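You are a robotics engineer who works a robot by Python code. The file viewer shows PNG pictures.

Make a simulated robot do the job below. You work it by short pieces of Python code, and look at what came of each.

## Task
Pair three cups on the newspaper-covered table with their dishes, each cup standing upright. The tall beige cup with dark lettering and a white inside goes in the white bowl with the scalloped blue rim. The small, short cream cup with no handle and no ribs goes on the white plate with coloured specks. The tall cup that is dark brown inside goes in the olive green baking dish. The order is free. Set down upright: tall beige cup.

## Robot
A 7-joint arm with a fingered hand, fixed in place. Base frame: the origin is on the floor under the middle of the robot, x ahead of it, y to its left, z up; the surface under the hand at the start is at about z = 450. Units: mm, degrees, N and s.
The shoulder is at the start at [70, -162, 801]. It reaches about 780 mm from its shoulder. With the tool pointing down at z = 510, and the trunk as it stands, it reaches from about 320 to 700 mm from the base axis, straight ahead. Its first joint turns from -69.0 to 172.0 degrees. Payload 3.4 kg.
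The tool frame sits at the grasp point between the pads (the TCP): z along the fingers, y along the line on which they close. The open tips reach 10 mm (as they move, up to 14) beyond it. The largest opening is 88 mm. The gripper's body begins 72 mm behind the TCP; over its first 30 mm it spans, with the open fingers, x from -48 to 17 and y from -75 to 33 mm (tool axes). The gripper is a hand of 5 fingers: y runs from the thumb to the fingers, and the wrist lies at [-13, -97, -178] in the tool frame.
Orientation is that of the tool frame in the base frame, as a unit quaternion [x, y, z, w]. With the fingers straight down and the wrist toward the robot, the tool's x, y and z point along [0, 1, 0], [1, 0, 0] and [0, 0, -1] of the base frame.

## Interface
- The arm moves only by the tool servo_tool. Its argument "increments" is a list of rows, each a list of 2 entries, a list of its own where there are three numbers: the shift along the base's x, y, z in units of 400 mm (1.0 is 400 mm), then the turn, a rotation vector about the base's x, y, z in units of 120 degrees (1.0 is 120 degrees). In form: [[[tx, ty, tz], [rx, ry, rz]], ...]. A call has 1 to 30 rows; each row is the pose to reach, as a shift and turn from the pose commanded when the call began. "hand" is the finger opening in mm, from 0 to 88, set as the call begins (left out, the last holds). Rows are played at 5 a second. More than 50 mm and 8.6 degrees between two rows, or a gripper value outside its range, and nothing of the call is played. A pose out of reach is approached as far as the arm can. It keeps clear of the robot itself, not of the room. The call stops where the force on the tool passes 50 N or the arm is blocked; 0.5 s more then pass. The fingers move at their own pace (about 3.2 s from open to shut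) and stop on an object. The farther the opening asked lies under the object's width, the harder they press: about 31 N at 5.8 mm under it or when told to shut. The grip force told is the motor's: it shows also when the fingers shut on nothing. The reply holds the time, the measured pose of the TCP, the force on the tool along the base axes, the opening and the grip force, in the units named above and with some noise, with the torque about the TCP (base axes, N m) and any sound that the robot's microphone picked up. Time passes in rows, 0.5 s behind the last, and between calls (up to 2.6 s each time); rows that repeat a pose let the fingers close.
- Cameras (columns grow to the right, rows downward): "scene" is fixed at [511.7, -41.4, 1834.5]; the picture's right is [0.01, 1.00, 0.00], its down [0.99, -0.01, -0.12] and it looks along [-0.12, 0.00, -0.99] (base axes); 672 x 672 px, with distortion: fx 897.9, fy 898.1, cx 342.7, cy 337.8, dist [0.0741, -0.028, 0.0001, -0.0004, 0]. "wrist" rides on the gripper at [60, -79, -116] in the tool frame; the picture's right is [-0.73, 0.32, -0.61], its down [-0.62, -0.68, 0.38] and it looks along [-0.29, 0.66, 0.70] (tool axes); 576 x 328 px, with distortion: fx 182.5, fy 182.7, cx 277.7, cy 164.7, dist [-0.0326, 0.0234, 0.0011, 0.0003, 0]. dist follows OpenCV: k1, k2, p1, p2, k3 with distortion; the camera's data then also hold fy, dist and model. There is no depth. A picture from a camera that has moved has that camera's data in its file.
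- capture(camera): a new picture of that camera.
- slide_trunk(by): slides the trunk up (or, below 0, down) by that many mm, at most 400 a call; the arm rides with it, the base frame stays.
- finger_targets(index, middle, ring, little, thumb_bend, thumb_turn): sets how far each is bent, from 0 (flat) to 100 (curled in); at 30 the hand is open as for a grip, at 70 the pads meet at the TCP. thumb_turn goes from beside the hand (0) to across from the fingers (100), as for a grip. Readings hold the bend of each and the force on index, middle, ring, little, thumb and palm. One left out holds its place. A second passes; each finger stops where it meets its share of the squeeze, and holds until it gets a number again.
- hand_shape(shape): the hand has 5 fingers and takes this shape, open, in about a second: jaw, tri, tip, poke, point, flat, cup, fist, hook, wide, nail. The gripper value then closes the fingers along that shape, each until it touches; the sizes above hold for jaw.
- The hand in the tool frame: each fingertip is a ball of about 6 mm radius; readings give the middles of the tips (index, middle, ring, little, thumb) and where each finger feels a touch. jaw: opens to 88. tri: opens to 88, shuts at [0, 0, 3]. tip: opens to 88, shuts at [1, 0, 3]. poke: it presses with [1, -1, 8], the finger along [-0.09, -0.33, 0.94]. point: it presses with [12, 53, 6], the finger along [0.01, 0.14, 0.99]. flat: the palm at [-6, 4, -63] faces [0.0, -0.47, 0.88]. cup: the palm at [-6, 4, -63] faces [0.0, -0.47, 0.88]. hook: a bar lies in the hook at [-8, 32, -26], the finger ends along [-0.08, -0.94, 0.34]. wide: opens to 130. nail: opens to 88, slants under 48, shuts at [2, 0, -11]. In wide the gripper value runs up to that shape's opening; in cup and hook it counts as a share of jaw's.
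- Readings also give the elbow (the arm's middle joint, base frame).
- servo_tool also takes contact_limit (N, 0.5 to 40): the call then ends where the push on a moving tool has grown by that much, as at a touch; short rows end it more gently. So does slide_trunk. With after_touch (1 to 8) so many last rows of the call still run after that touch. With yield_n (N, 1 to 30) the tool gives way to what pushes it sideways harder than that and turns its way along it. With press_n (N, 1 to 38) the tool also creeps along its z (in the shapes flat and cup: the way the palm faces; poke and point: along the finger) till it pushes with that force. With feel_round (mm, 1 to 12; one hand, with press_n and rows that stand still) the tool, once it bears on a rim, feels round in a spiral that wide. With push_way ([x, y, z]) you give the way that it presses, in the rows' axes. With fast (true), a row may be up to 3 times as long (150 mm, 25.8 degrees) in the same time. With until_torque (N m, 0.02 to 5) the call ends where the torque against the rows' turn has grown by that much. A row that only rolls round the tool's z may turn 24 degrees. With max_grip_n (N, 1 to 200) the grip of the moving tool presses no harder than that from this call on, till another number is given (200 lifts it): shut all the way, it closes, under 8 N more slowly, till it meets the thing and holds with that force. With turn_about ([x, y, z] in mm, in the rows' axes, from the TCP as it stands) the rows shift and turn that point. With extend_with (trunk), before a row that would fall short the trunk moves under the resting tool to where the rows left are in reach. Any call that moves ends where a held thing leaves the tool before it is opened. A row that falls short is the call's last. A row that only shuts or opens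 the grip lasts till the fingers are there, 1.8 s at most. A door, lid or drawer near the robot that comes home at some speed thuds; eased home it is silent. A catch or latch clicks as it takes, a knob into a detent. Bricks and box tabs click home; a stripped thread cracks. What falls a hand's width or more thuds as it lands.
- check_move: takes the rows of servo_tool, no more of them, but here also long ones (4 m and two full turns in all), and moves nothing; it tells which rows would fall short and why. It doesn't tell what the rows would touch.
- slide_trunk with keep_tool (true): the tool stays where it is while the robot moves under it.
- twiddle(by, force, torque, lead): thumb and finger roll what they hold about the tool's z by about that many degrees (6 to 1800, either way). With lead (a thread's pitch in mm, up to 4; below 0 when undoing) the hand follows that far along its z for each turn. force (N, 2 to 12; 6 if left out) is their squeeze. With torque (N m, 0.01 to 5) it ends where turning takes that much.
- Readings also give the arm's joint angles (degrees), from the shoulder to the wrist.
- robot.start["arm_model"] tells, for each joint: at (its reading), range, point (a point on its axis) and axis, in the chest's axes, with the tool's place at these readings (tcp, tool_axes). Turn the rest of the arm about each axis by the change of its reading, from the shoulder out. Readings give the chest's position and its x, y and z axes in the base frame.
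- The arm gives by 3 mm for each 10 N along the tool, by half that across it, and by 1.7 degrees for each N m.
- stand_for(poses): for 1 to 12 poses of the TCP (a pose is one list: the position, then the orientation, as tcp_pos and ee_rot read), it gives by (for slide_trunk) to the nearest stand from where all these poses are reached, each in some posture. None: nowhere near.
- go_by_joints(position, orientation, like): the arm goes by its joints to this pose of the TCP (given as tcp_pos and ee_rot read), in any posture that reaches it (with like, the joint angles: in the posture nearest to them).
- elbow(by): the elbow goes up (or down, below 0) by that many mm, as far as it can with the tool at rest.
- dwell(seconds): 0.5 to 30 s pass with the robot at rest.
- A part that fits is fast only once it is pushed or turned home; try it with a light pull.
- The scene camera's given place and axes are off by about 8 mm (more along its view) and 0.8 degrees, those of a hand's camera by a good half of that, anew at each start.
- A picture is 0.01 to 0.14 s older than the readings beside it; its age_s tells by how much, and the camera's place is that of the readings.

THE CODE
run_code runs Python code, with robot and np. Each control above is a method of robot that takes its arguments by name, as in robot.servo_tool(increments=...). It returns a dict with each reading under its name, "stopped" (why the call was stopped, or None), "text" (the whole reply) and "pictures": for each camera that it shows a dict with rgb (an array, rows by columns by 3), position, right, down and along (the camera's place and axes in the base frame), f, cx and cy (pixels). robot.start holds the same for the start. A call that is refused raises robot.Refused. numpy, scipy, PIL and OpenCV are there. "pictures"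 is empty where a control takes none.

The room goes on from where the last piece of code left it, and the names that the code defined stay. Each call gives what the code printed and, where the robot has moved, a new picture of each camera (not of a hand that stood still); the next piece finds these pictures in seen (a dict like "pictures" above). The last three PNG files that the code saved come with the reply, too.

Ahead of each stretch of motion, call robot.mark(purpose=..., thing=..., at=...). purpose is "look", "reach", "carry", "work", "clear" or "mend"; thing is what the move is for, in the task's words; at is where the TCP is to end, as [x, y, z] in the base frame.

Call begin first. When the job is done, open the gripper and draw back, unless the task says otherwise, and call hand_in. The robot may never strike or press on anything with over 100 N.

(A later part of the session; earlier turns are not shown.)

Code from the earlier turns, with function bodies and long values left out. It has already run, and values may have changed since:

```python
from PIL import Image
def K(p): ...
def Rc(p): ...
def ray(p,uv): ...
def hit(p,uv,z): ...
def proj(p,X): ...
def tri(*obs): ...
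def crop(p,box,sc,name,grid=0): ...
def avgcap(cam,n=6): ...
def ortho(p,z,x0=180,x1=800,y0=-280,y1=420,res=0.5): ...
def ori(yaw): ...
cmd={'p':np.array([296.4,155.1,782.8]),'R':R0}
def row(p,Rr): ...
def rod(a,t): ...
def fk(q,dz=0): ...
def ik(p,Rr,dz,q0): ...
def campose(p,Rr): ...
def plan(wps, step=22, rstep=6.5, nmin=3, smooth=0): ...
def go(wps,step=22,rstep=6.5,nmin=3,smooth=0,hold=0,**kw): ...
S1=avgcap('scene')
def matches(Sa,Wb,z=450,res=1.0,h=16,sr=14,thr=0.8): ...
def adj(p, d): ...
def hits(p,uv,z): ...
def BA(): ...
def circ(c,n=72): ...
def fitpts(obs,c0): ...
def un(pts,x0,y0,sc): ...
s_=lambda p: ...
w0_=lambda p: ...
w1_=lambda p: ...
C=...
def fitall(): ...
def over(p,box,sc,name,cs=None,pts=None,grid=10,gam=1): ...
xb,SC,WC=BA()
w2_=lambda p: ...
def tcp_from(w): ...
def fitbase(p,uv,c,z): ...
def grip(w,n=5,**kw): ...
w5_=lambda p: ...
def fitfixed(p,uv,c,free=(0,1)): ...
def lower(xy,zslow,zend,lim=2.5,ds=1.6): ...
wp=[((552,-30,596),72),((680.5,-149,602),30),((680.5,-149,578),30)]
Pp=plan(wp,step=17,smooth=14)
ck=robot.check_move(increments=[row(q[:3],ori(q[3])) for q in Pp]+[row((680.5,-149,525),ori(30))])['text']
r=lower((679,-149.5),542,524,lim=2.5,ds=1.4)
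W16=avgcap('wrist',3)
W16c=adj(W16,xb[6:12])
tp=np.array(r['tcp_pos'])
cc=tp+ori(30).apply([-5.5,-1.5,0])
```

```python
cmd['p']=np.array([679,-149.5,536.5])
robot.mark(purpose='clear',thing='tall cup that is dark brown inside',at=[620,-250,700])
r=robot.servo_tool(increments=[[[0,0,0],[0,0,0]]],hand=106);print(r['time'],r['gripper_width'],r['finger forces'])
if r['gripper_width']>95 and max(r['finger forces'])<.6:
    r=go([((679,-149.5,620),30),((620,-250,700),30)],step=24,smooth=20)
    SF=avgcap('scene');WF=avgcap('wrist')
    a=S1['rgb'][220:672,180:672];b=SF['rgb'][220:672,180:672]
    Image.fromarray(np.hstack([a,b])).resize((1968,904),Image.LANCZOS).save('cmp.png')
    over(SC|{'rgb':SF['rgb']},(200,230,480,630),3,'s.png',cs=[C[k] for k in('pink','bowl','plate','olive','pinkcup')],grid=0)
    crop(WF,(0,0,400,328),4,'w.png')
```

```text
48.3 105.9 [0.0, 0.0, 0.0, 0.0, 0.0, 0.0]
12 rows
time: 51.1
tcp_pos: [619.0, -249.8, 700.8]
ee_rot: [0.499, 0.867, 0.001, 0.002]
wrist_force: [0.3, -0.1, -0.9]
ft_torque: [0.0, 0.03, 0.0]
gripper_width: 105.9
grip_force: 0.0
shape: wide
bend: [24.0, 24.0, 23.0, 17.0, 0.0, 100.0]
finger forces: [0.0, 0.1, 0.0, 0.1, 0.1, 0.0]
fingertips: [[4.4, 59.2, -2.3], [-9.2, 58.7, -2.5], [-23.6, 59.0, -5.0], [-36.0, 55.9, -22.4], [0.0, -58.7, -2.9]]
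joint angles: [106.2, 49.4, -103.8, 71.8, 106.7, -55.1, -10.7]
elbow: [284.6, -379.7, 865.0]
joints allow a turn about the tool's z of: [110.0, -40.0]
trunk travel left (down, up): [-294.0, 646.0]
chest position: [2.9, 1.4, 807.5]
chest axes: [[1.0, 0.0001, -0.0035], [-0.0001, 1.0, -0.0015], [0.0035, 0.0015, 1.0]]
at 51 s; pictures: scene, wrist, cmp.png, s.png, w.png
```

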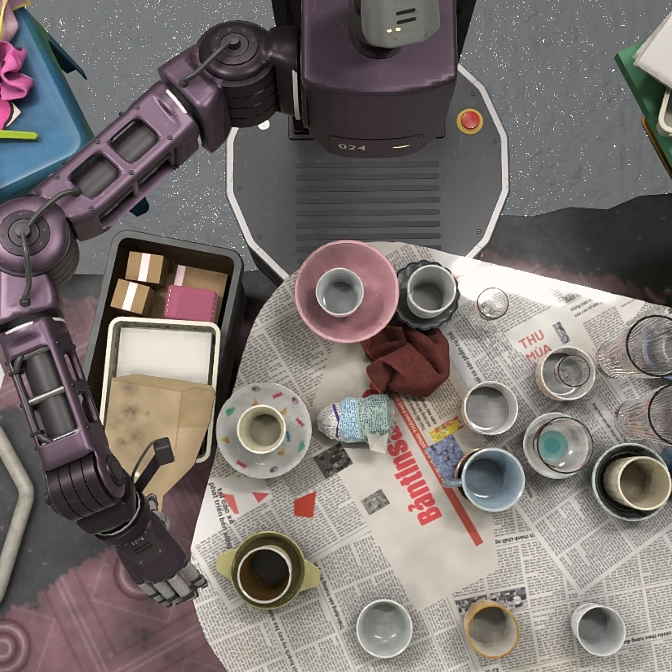

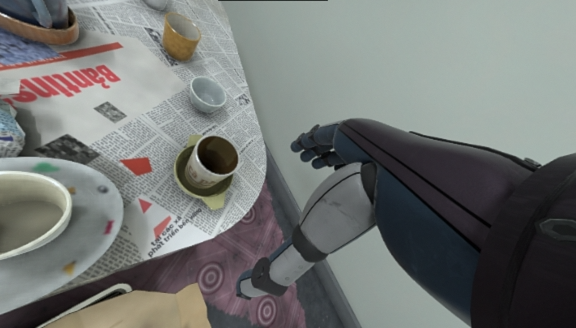

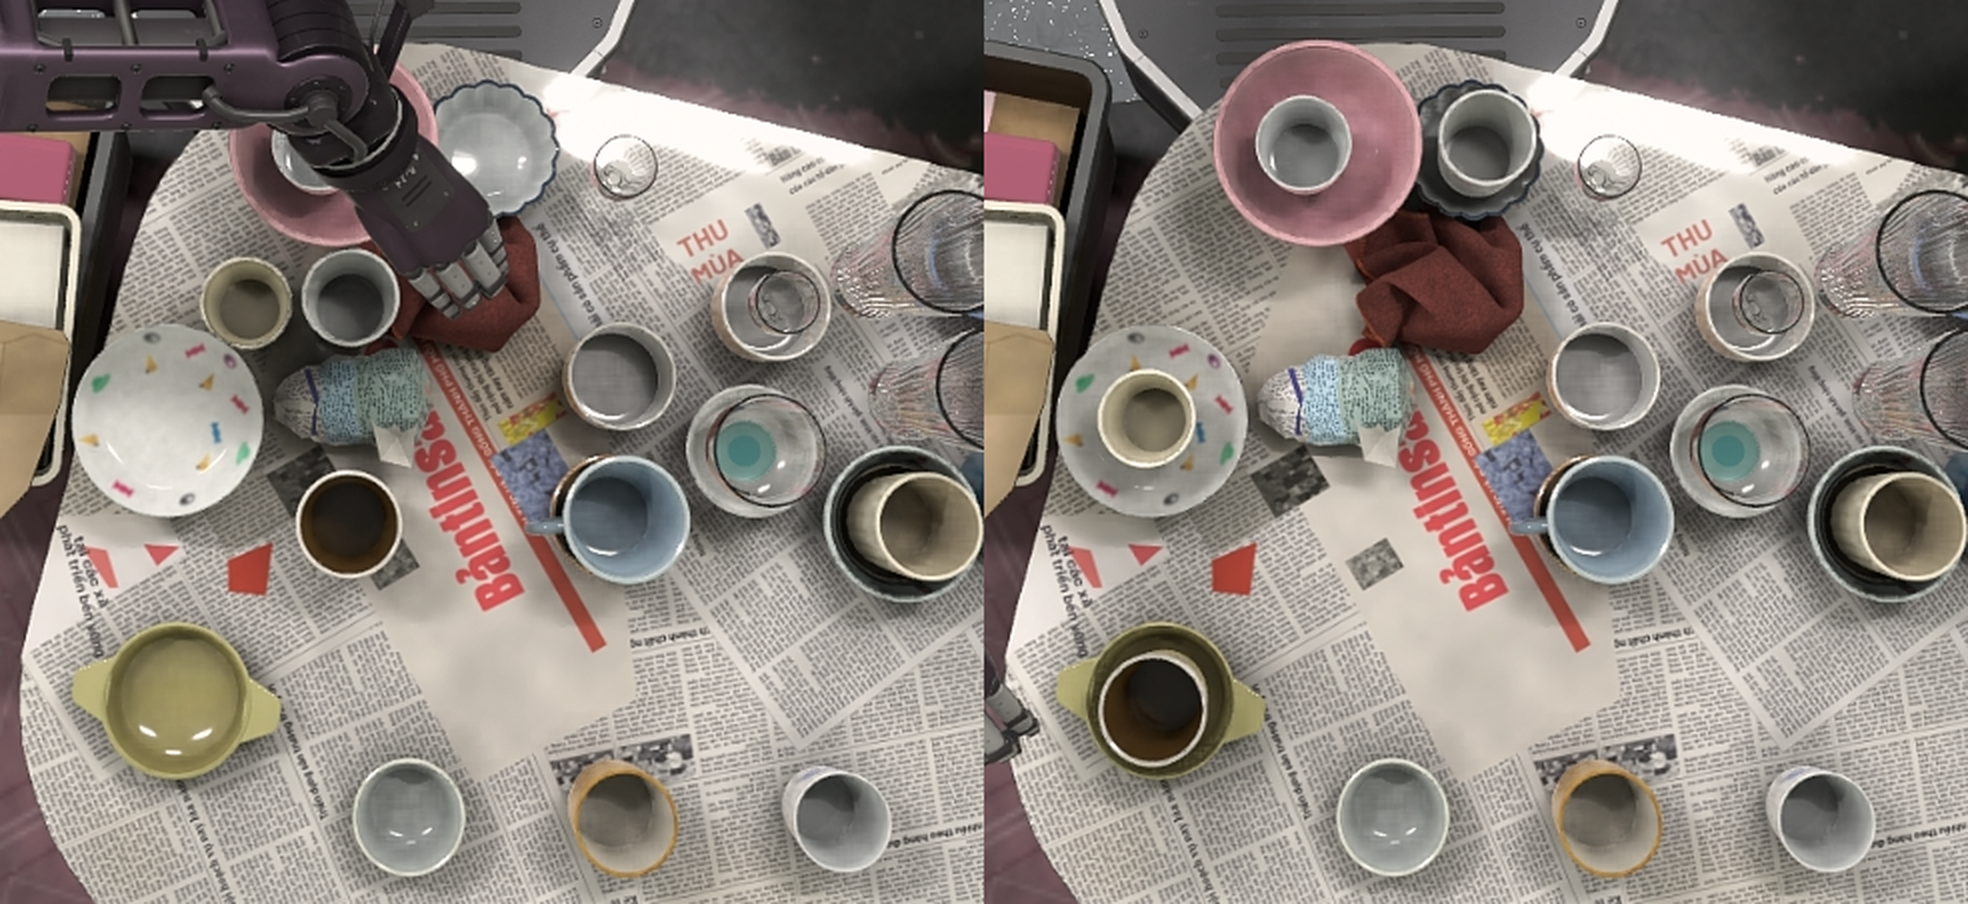

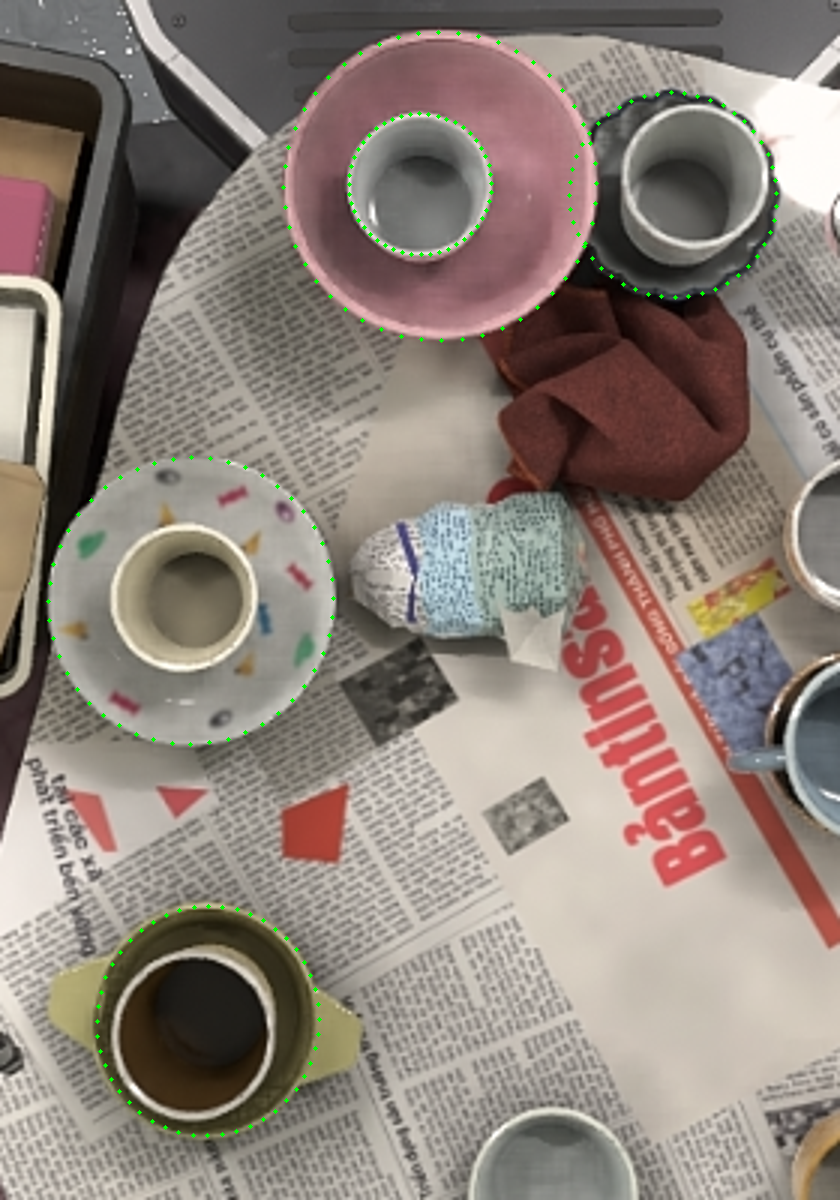

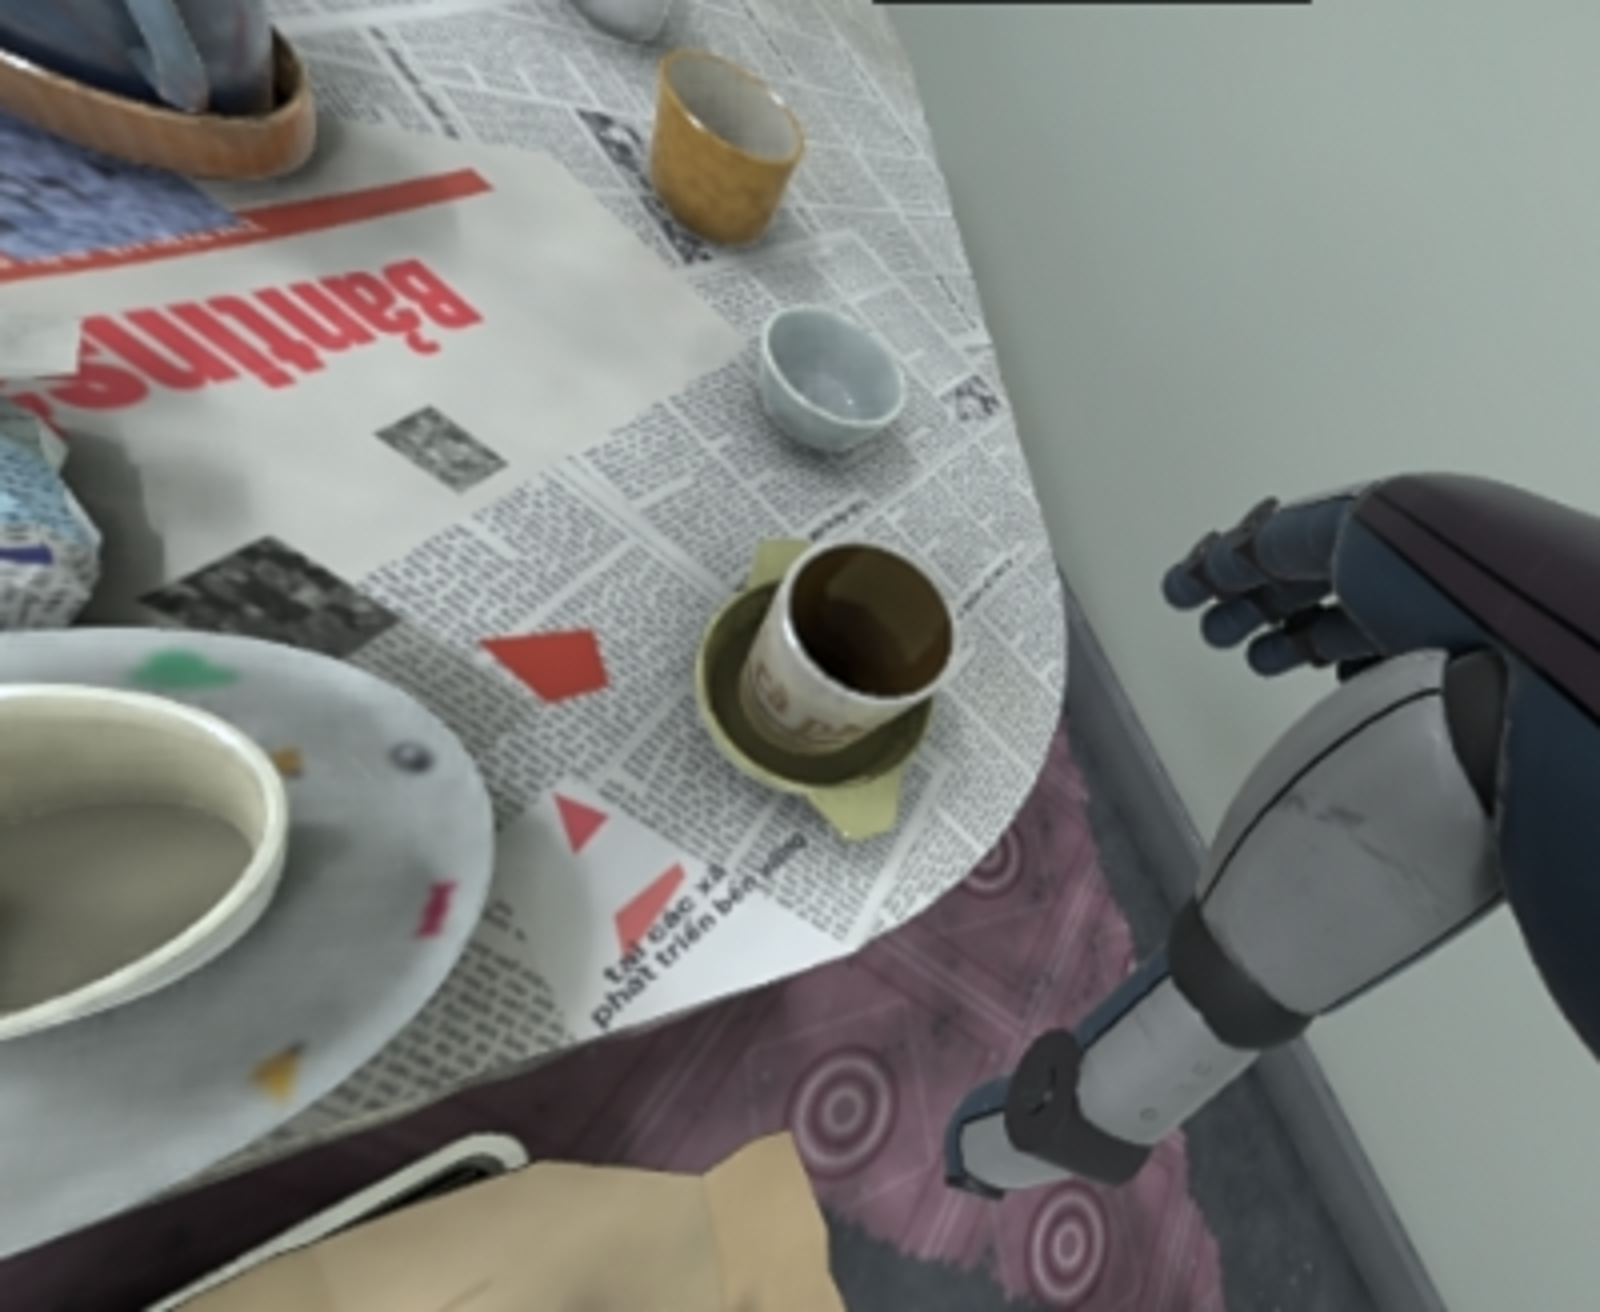

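Request:
hand_in()

```text
Handed in.
```

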